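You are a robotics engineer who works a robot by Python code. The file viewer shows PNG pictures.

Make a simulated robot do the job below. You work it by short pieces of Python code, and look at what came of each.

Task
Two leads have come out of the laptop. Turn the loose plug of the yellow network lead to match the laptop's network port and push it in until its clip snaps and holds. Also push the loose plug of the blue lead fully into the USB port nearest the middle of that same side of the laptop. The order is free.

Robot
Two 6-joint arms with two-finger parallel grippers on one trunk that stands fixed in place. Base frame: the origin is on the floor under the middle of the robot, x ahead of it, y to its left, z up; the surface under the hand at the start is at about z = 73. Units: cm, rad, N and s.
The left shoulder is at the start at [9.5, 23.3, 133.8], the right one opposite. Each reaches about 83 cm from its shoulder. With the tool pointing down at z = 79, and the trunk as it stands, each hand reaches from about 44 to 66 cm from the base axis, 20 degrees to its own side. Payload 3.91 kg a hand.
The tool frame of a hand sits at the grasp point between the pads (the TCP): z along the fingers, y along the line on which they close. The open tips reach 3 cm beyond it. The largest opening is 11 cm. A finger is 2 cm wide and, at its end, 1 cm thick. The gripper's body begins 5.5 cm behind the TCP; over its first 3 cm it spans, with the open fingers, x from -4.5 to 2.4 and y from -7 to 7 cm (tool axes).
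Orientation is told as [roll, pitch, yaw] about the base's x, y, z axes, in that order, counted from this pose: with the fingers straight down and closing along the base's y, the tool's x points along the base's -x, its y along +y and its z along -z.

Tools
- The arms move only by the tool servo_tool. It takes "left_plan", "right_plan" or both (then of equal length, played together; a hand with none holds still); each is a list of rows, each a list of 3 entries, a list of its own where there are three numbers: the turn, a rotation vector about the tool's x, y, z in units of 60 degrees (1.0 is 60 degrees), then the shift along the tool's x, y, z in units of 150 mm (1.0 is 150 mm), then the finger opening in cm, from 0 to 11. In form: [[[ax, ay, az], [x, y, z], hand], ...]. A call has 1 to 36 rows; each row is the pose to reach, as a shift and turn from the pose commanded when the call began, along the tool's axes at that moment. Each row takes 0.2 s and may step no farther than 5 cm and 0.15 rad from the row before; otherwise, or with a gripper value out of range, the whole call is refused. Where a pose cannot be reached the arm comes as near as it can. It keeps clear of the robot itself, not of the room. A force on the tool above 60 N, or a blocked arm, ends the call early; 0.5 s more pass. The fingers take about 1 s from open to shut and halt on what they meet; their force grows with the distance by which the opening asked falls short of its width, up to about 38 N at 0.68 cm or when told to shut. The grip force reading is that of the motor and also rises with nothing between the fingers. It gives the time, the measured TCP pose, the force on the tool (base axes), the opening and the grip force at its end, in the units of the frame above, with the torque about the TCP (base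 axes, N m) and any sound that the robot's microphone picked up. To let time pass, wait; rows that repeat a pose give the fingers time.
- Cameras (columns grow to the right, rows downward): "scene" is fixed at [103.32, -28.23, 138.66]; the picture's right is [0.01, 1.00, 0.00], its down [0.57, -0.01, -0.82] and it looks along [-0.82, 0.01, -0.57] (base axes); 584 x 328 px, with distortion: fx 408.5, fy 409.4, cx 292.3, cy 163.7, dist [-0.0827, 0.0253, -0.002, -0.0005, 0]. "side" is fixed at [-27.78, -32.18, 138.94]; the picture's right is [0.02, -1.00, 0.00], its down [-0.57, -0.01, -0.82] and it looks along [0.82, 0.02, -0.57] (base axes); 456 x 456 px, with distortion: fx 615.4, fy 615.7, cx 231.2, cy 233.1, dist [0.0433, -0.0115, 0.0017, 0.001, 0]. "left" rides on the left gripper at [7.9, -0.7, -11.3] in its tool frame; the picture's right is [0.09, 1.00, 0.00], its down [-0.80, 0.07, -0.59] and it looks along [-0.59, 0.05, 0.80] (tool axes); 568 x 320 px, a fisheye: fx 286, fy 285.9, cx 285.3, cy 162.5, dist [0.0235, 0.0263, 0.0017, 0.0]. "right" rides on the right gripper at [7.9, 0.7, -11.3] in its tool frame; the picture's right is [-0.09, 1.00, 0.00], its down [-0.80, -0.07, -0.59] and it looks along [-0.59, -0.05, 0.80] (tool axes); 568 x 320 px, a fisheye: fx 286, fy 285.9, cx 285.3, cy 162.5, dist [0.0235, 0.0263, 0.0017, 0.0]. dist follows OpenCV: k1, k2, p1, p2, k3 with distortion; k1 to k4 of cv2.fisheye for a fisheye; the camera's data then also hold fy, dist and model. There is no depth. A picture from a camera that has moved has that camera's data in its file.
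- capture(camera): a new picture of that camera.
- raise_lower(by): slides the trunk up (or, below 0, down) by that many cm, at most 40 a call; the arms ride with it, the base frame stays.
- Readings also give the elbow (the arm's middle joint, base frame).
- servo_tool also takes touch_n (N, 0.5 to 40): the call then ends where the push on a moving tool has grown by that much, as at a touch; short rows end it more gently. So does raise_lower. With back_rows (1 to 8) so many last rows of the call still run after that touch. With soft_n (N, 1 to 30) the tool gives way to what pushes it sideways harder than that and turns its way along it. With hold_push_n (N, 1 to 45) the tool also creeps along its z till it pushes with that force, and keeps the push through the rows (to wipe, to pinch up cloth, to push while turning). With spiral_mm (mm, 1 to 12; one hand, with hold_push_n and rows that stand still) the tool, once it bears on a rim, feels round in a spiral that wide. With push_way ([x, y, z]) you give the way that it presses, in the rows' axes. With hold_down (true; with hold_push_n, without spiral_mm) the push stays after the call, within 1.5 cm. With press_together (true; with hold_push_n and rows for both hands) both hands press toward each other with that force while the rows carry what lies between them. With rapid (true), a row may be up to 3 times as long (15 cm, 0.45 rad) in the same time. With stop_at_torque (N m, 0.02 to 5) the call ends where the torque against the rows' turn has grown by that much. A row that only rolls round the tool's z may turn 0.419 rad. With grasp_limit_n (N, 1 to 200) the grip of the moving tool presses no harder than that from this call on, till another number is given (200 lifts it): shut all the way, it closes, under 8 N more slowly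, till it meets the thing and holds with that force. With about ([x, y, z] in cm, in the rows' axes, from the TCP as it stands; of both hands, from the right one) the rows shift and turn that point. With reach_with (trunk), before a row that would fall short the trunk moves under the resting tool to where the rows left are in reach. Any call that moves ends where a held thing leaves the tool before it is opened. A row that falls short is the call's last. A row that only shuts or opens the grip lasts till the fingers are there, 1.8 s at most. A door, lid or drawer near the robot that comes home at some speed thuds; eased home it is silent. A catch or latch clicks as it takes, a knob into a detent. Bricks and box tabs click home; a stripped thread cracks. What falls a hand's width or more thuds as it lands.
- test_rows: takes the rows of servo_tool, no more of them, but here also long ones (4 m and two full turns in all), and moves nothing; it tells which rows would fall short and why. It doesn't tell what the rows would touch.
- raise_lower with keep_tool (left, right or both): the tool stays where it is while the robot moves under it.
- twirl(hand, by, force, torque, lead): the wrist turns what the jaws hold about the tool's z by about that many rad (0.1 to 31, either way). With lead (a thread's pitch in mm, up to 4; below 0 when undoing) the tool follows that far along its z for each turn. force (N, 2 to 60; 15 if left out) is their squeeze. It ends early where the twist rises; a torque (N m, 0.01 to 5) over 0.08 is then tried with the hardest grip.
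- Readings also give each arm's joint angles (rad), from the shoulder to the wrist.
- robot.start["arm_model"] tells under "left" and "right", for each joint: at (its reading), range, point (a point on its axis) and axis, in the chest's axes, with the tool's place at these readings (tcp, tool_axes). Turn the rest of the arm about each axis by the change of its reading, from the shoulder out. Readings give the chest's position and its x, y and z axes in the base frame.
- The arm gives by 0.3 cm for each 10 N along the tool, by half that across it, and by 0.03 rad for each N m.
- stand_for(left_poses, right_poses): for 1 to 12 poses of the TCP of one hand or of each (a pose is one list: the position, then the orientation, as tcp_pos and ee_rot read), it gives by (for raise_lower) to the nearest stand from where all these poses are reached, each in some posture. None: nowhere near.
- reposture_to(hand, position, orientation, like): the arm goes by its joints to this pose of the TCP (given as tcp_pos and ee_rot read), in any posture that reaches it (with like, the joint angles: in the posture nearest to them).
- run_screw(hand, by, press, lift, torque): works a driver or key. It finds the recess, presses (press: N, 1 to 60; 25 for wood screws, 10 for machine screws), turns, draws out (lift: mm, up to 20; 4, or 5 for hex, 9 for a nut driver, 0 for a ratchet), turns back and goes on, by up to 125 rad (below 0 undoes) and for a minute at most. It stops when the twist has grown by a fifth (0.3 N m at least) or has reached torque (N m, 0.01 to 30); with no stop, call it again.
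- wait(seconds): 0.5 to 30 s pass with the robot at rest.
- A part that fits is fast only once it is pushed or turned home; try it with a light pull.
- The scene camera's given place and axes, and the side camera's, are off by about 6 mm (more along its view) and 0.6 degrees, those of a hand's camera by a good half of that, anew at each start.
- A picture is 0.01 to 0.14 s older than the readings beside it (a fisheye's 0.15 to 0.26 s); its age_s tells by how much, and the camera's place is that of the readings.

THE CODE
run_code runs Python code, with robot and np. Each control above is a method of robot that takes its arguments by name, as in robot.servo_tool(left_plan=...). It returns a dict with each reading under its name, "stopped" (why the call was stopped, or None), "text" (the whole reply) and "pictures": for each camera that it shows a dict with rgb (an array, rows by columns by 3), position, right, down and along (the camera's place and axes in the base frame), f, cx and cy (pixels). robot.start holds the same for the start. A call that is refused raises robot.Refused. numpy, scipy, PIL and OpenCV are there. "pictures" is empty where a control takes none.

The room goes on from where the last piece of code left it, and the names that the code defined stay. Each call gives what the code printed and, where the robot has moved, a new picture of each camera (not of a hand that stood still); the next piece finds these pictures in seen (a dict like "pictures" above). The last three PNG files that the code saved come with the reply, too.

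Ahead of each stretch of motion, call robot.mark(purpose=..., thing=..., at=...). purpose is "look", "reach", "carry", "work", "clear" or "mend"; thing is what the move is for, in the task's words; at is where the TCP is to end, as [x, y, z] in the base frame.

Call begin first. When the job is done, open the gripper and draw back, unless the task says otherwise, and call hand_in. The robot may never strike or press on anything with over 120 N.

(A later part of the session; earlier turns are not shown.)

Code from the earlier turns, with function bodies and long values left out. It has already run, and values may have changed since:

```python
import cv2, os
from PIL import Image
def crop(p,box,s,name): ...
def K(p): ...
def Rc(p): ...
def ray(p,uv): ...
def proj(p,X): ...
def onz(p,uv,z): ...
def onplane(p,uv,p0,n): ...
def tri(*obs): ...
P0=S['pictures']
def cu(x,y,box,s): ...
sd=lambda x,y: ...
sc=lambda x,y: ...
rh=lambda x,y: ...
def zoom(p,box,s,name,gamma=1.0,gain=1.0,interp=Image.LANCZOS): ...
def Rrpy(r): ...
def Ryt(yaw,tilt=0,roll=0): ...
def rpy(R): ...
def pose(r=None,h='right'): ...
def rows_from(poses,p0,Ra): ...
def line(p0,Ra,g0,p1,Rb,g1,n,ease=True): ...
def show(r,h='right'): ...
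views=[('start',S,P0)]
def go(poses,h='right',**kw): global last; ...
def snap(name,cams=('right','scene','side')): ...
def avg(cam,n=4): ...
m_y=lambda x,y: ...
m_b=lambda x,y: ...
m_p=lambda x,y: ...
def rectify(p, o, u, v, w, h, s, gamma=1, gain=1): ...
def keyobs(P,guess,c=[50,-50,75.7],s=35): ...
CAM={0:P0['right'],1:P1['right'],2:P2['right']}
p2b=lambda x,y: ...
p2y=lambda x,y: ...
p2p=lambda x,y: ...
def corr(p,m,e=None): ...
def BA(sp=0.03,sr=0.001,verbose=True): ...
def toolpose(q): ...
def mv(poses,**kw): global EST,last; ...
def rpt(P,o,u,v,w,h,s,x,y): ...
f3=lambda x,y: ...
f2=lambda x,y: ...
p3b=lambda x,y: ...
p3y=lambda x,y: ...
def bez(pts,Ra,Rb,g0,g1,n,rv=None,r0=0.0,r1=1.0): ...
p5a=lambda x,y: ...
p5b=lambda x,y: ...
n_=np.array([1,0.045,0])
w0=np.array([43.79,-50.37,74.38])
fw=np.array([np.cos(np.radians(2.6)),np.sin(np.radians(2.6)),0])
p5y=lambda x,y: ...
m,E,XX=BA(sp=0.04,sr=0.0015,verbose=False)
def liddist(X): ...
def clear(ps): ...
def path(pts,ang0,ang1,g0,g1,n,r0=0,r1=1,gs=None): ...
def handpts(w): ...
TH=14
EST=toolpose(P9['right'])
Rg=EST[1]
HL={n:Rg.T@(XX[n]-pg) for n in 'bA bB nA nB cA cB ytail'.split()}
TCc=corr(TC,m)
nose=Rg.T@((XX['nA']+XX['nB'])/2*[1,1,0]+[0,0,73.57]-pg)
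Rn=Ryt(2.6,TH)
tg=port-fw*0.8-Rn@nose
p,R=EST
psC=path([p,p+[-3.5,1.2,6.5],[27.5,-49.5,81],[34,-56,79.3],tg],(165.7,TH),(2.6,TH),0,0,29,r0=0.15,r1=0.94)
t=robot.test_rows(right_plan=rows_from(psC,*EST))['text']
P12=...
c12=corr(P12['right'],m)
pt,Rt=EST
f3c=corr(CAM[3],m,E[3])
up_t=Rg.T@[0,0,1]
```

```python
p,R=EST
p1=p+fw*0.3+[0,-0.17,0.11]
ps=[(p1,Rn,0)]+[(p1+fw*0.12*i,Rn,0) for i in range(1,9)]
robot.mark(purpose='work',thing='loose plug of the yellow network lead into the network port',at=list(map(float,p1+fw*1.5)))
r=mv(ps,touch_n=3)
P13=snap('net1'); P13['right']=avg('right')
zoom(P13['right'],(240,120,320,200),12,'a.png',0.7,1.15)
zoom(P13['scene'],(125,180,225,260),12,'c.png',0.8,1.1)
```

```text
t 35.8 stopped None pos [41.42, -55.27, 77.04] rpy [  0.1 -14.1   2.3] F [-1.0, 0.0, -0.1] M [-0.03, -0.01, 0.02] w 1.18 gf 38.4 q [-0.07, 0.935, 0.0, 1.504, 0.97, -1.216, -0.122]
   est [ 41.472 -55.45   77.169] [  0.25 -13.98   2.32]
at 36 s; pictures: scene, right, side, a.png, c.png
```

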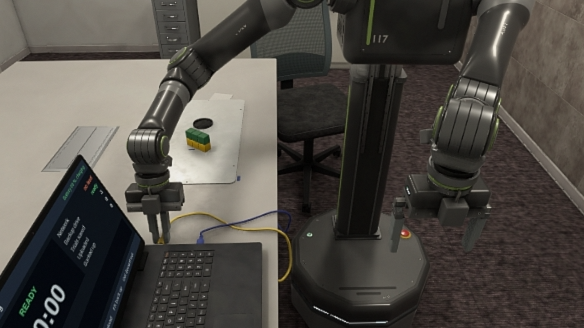

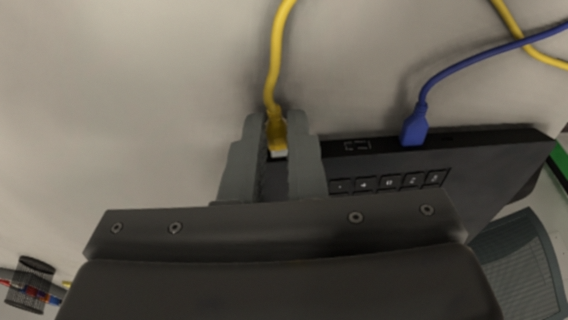

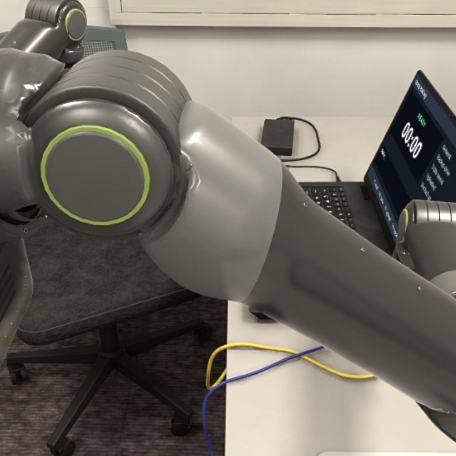

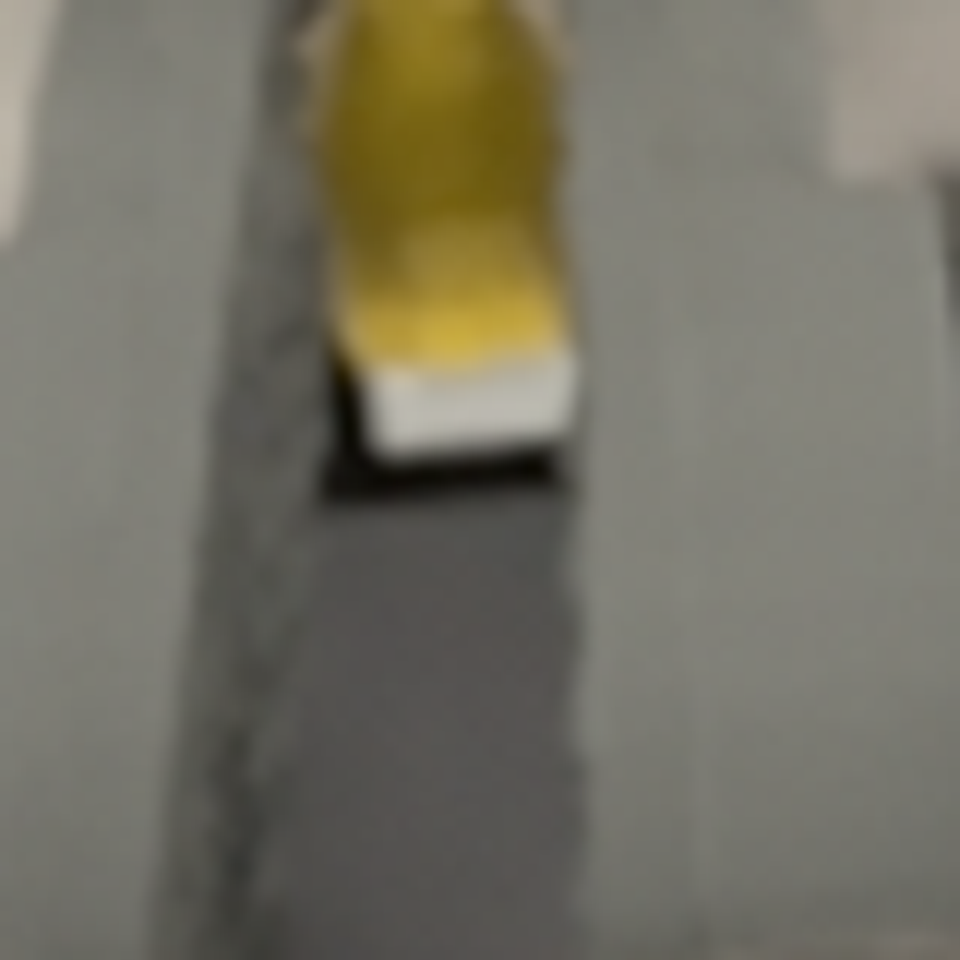

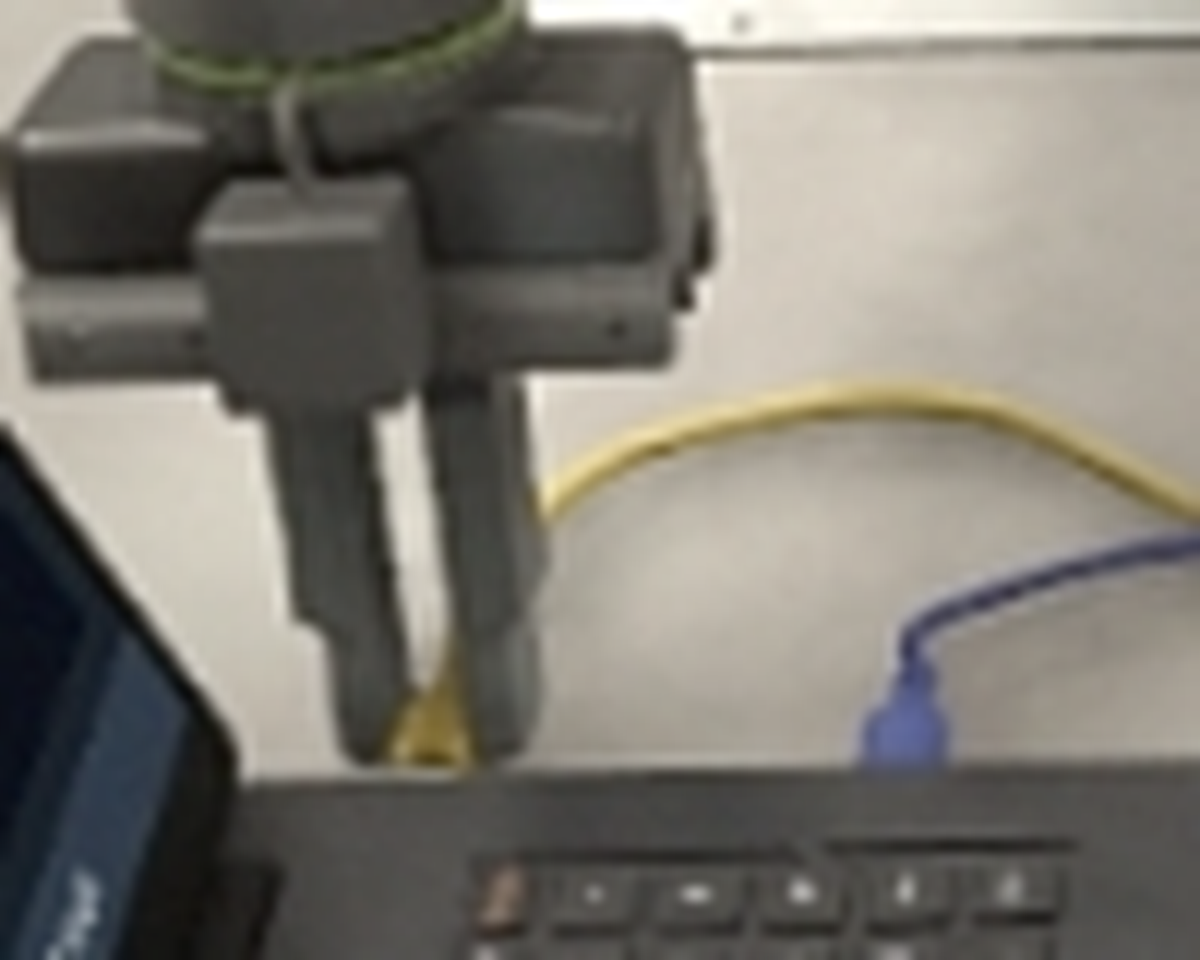

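```python
p,R=EST
ps=[(p+fw*0.1*i,R,0) for i in range(1,12)]
robot.mark(purpose='work',thing='loose plug of the yellow network lead into the network port',at=list(map(float,p+fw*0.7)))
r=mv(ps,touch_n=14)
cmd=(ps[-1][0],R)
P14=snap('net2'); P14['right']=avg('right')
zoom(P14['right'],(240,120,320,200),12,'a.png',0.7,1.15)
zoom(P14['scene'],(0,150,240,328),5,'b.png',0.8,1.15)
```

```text
t 38.2 stopped None pos [41.86, -55.26, 77.08] rpy [  0.4 -13.5   2.3] F [-10.8, 4.2, 0.4] M [0.02, 0.13, 0.09] w 1.17 gf 37.4 q [-0.038, 0.918, 0.0, 1.478, 0.958, -1.243, -0.136]
t: 38.2
left_tcp_pos: [60.36, -5.31, 94.76]
left_ee_rot: [0.002, 0.003, 0.0]
left_force: [0.4, 0.5, 0.6]
left_moment: [-0.03, -0.04, -0.02]
left_gripper_width: 11.02
left_grip_force: 0.0
left_joint angles: [1.045, -0.337, 0.0, 0.969, -0.068, -1.965, 0.476]
left_elbow: [35.28, 7.8, 104.43]
right_tcp_pos: [41.86, -55.26, 77.08]
right_ee_rot: [0.007, -0.235, 0.041]
right_force: [-10.8, 4.2, 0.4]
right_moment: [0.02, 0.13, 0.09]
right_gripper_width: 1.17
right_grip_force: 37.4
right_joint angles: [-0.038, 0.918, 0.0, 1.478, 0.958, -1.243, -0.136]
right_elbow: [8.85, -51.45, 99.82]
right joints allow a turn about the tool's z of: [3.142, -2.793]
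trunk travel left (down, up): [-70.5, 23.5]
chest position: [0.18, -0.38, 121.02]
chest axes: [[1.0, -0.0006, -0.0022], [0.0006, 1.0, 0.0021], [0.0022, -0.0021, 1.0]]
heard: snap
   est [ 42.084 -55.277  77.158] [  0.45 -13.43   2.37]
at 38 s; pictures: scene, right, side, a.png, b.png
```

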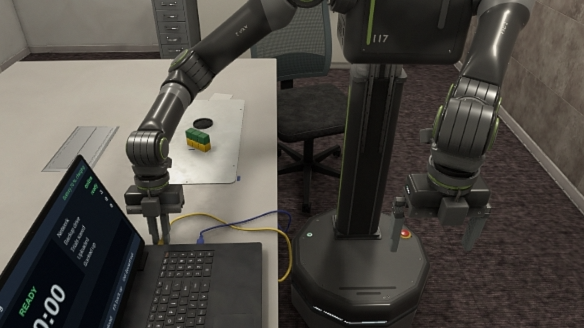

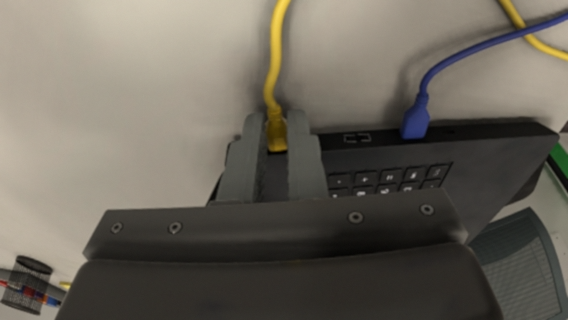

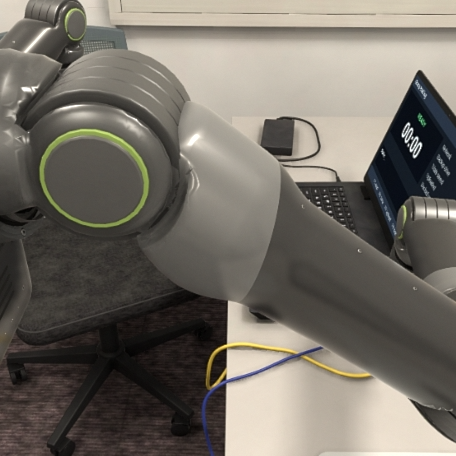

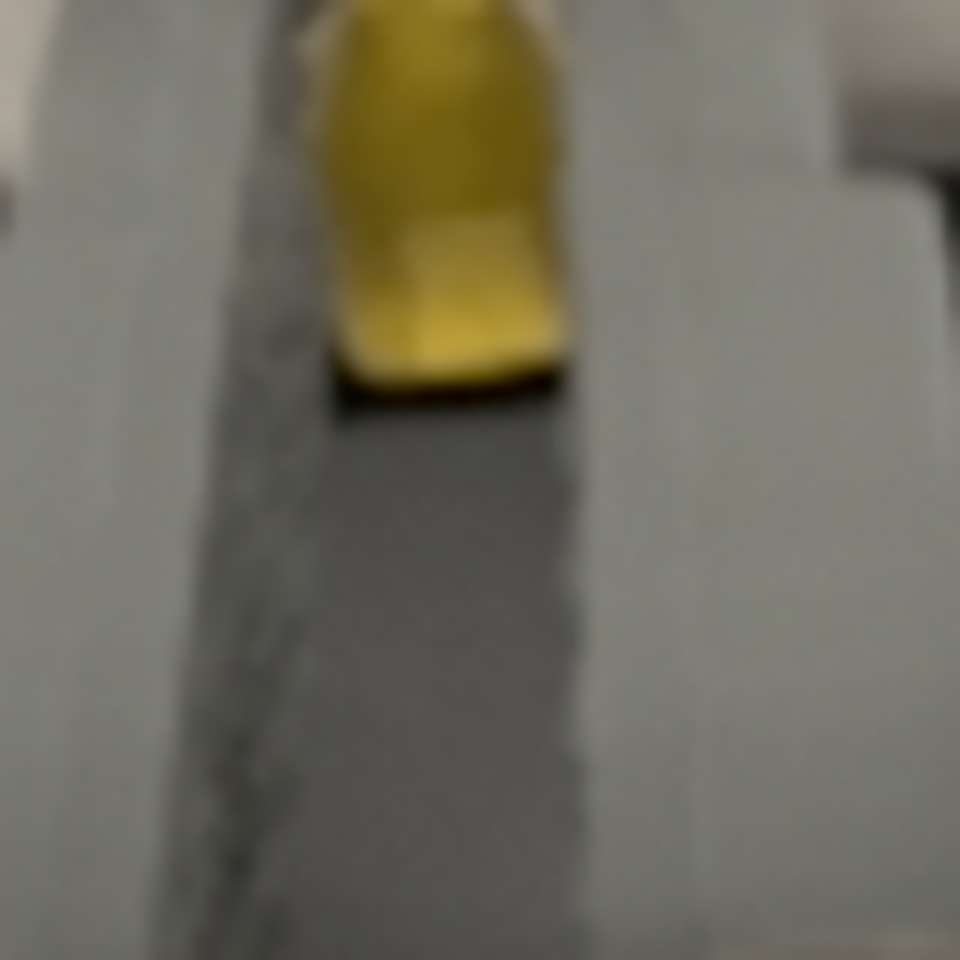

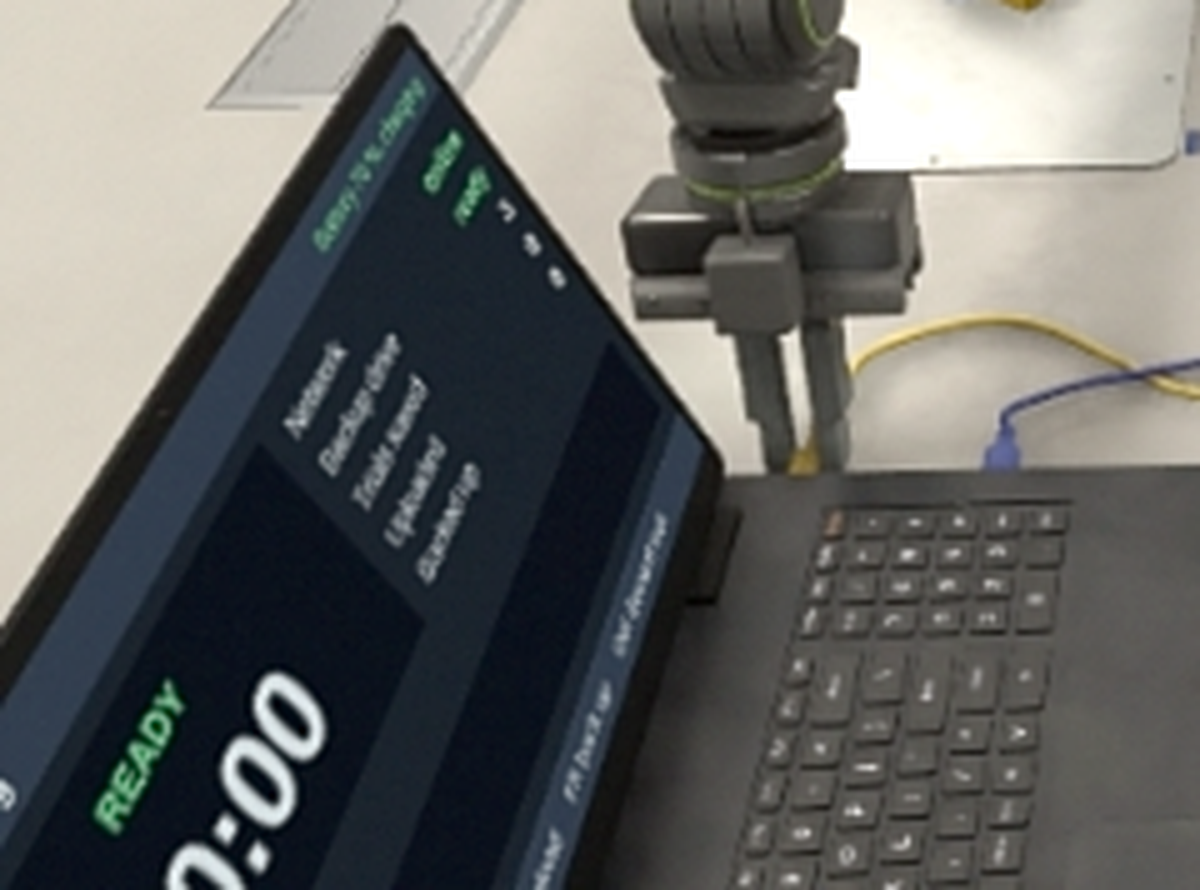

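```python
EST=cmd; p,R=cmd
ps=[(p-fw*d,R,0) for d in (0.3,0.55,0.72)]
robot.mark(purpose='work',thing='yellow network plug: light pull to try its clip',at=list(map(float,ps[-1][0])))
r=mv(ps)
cmd=(ps[-1][0],R)
P15=snap('net3'); P15['right']=avg('right')
a=np.array(zoom(P14['right'],(250,125,310,175),11,'a.png',0.7,1.15)); b=np.array(zoom(P15['right'],(250,125,310,175),11,'a.png',0.7,1.15))
Image.fromarray(np.hstack([a,b])).save('a.png')
zoom(P15['scene'],(40,150,130,230),9,'b.png',0.8,1.15)
```

```text
t 39.0 stopped None pos [41.85, -55.25, 77.07] rpy [  0.3 -13.8   2.4] F [1.6, 2.1, -1.8] M [-0.03, 0.11, 0.02] w 1.17 gf 38.0 q [-0.054, 0.925, 0.0, 1.492, 0.962, -1.229, -0.126]
   est [ 42.008 -55.356  77.061] [  0.26 -13.77   2.4 ]
at 39 s; pictures: scene, side, a.png, b.png
```

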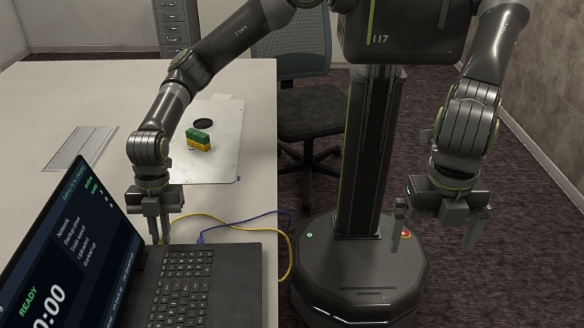

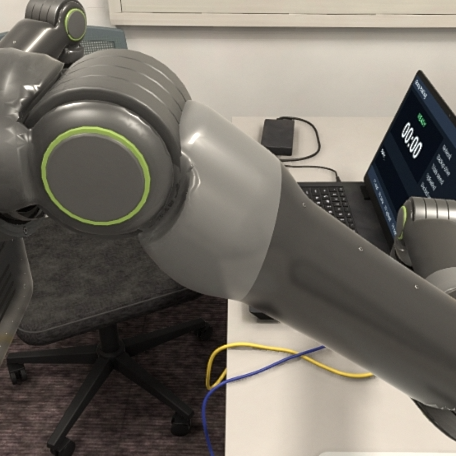

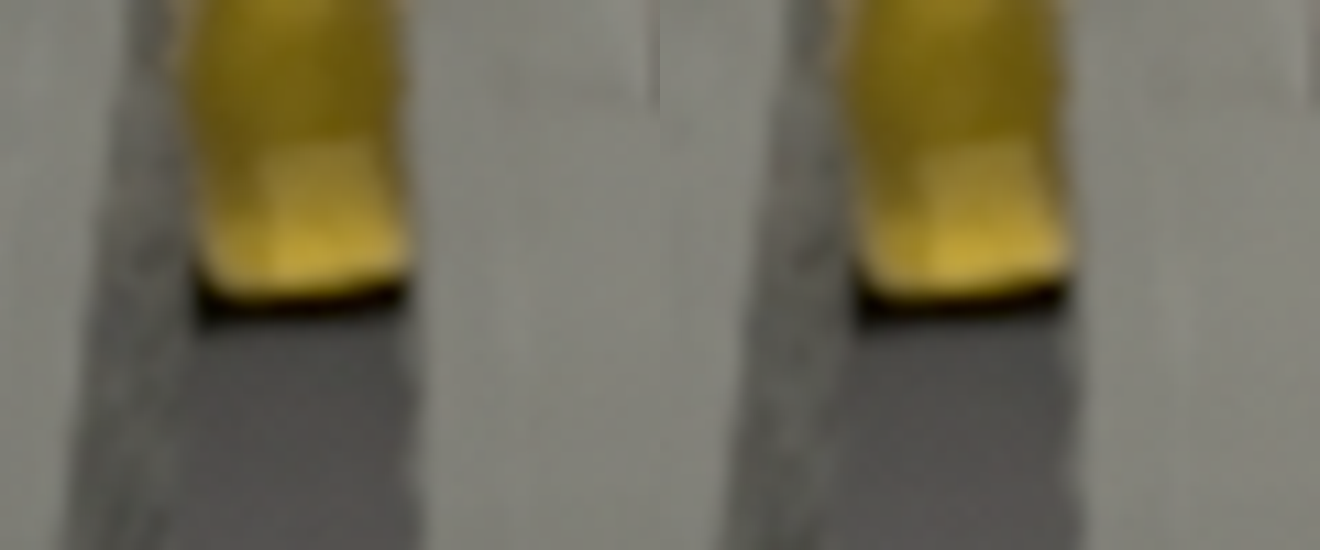

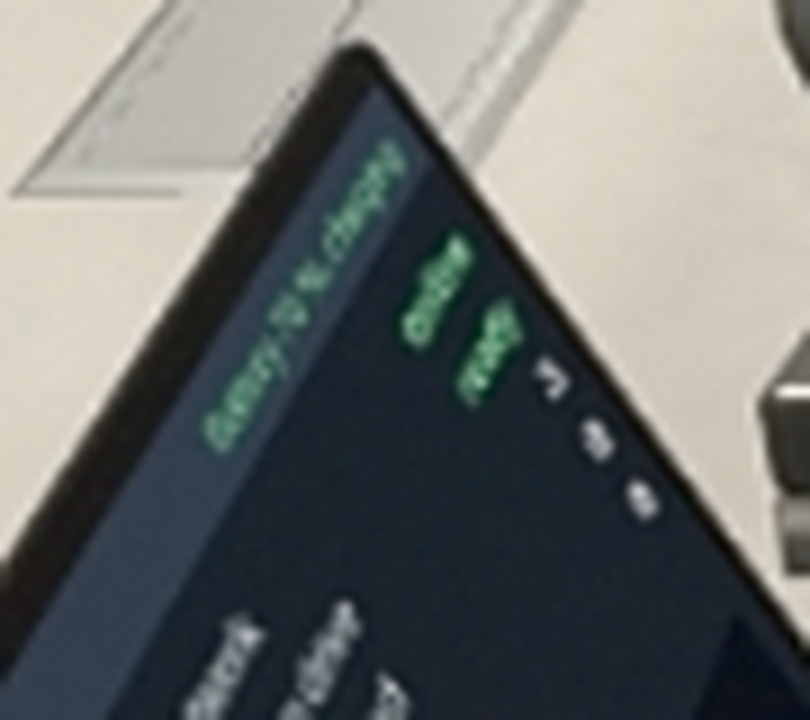

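```python
EST=cmd; p,R=cmd
zt=R[:,2]
a1=p-zt*0.8; a2=p-zt*2.3
end=np.array([35.5,-53.5,89])
ps=[(p,R,2.6),(a1,R,2.6),(a2,R,2.6)]+bez([a2,a2-zt*4,end],R,R,2.6,8,6)
print(clear(ps))
robot.mark(purpose='clear',thing='yellow network plug in its port',at=list(map(float,end)))
r=mv(ps)
P16=snap('done'); P16['right']=avg('right')
zoom(P16['right'],(200,40,440,200),6,'a.png',0.7,1.15)
zoom(P16['scene'],(40,150,300,290),5,'b.png',0.8,1.15)
d=np.abs(P16['scene']['rgb'].astype(float)-P0['scene']['rgb']).mean(2)
Image.fromarray(np.clip(d*4,0,255).astype(np.uint8)).resize((1168,656)).save('c.png')
```

```text
[1.2 1.4 1.7 2.  2.7 3.8 5.3 7.1 8.5]
t 42.4 stopped None pos [35.24, -53.35, 88.95] rpy [  0.1 -13.9   2.7] F [-0.7, 0.7, 0.7] M [0.01, -0.03, 0.0] w 7.97 gf 0.0 q [-0.464, 1.518, 0.0, 1.925, 1.314, -0.92, 0.253]
   est [ 35.372 -53.482  88.876] [  0.08 -13.84   2.66]
at 42 s; pictures: scene, right, side, a.png, b.png, c.png
```

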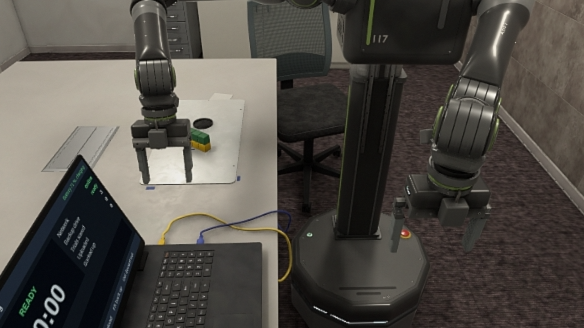

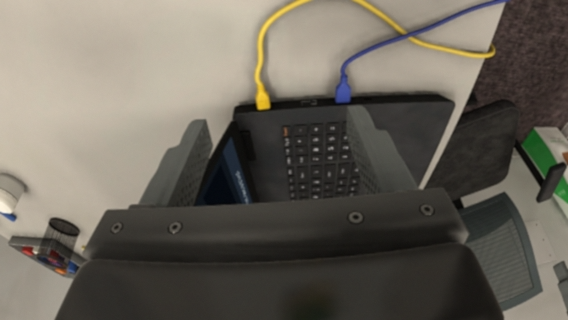

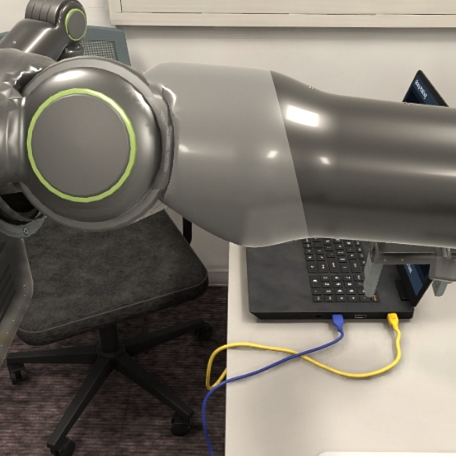

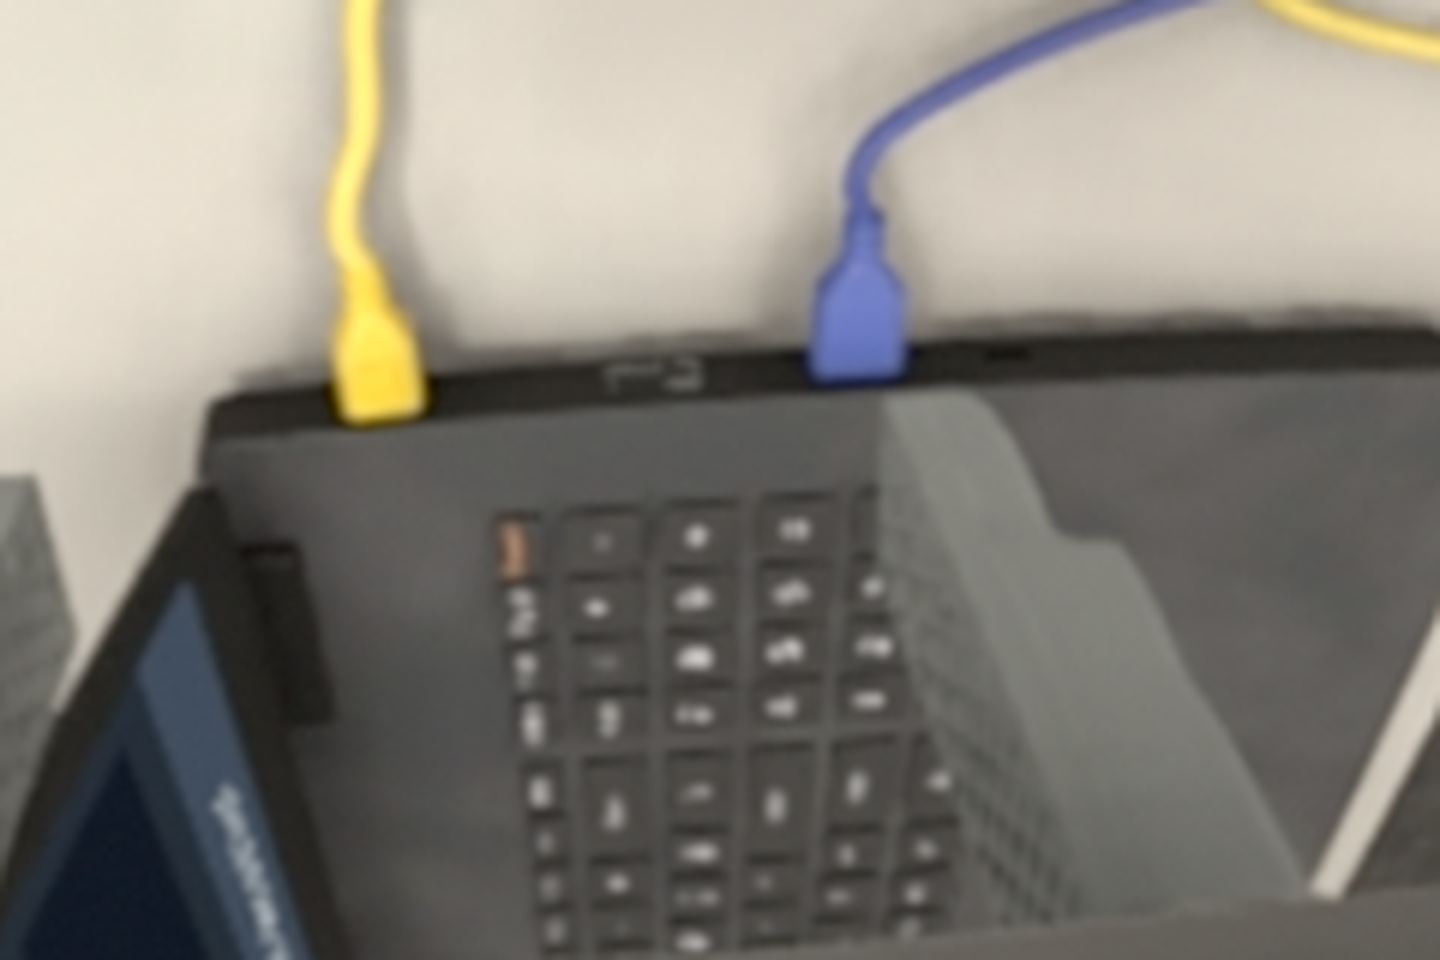

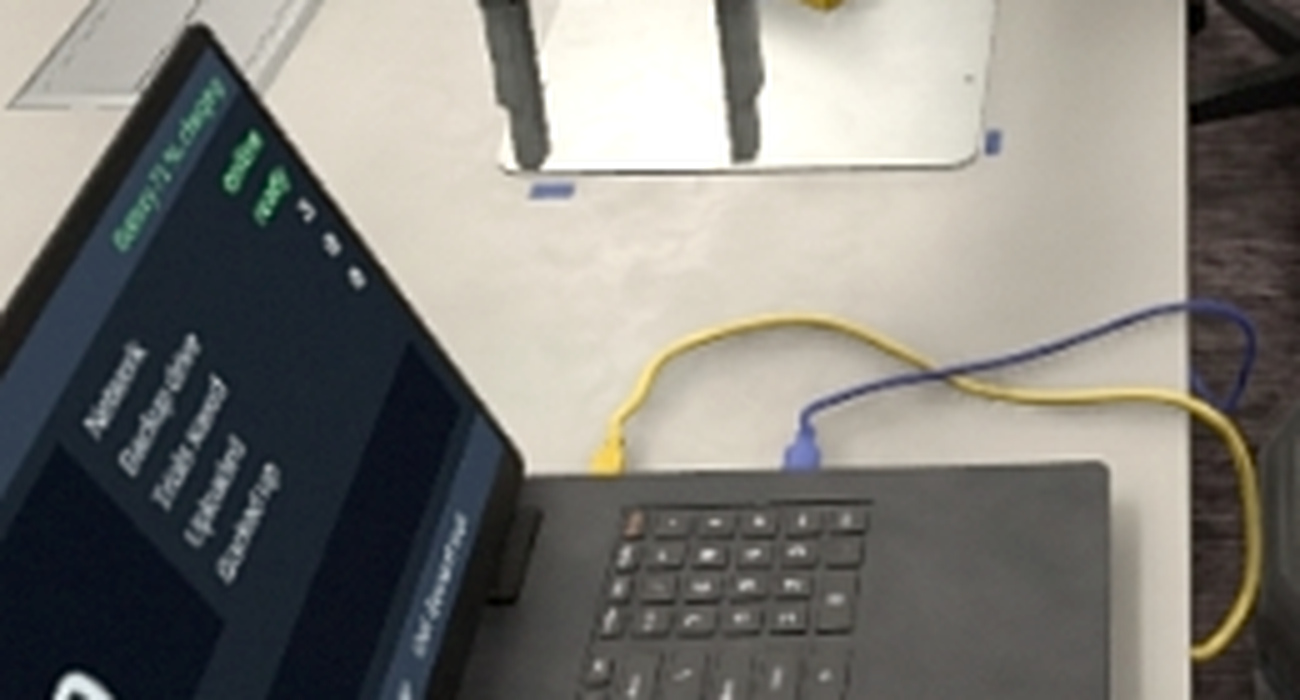

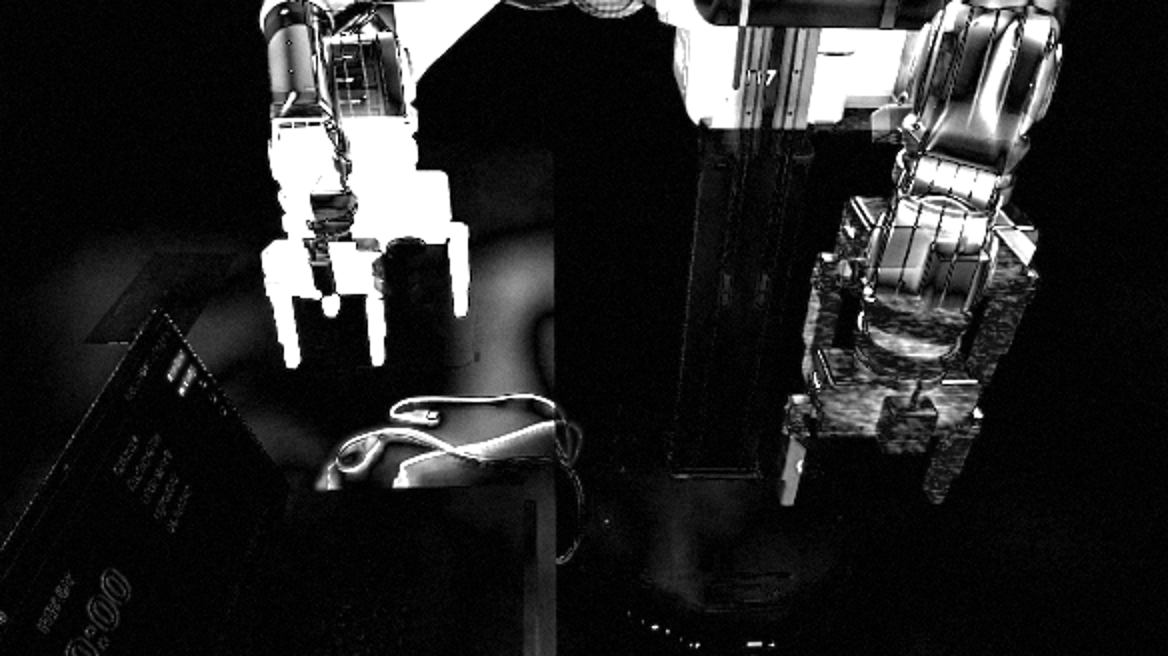

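```python
def sh(A,B,box):
    a=cv2.cvtColor(A.astype(np.uint8),cv2.COLOR_RGB2GRAY)[box[1]:box[3],box[0]:box[2]].astype(np.float32); b=cv2.cvtColor(B.astype(np.uint8),cv2.COLOR_RGB2GRAY)[box[1]:box[3],box[0]:box[2]].astype(np.float32)
    W=np.eye(2,3,dtype=np.float32); _,W=cv2.findTransformECC(a,b,W,cv2.MOTION_TRANSLATION,(3,100,1e-6),None,3); return W[:,2]
for nm,r_,P in views: print(nm,'lid',sh(P0['scene']['rgb'],P['scene']['rgb'],(10,270,75,325)),sh(P0['scene']['rgb'],P['scene']['rgb'],(55,212,100,270)),'keys',sh(P0['scene']['rgb'],P['scene']['rgb'],(155,262,212,320)))
```

```text
start lid [-0. -0.] [ 0. -0.] keys [-0.  0.]
mid lid [0.003 0.001] [ 0.007 -0.005] keys [-0.008 -0.007]
preblue lid [-0.001 -0.001] [ 0.008 -0.003] keys [-0.011  0.007]
atblue lid [-0.    -0.001] [ 0.006 -0.004] keys [-0.005 -0.002]
gripblue lid [-0.    -0.003] [ 0.012 -0.017] keys [-0.005 -0.002]
preusb lid [-0.002 -0.003] [ 0.006 -0.01 ] keys [0.014 0.006]
usb1 lid [-0. -0.] [ 0.01  -0.017] keys [0.002 0.007]
usb2 lid [-0.03   0.008] [-0.024 -0.005] keys [0.005 0.013]
hiyellow lid [-0.034  0.018] [-0.025  0.006] keys [-0.01   0.004]
preyellow lid [-0.049  0.014] [-0.031  0.016] keys [-0.005  0.052]
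atyellow lid [-0.059  0.018] [-0.051  0.015] keys [-0.001  0.049]
gripyellow lid [-0.038  0.022] [-0.062  0.019] keys [0.005 0.06 ]
prenet lid [-0.064  0.027] [-0.04   0.026] keys [0.007 0.025]
net1 lid [-0.066  0.029] [-0.047  0.02 ] keys [0.014 0.027]
net2 lid [-0.083  0.017] [-0.065  0.028] keys [0.02  0.025]
net3 lid [-0.109  0.018] [-0.1    0.001] keys [0.008 0.029]
done lid [-0.133  0.037] [-0.112  0.014] keys [0.001 0.009]
at 42 s; pictures: none, as the robot has not moved
```

Request:
hand_in()

```text
Handed in.
```

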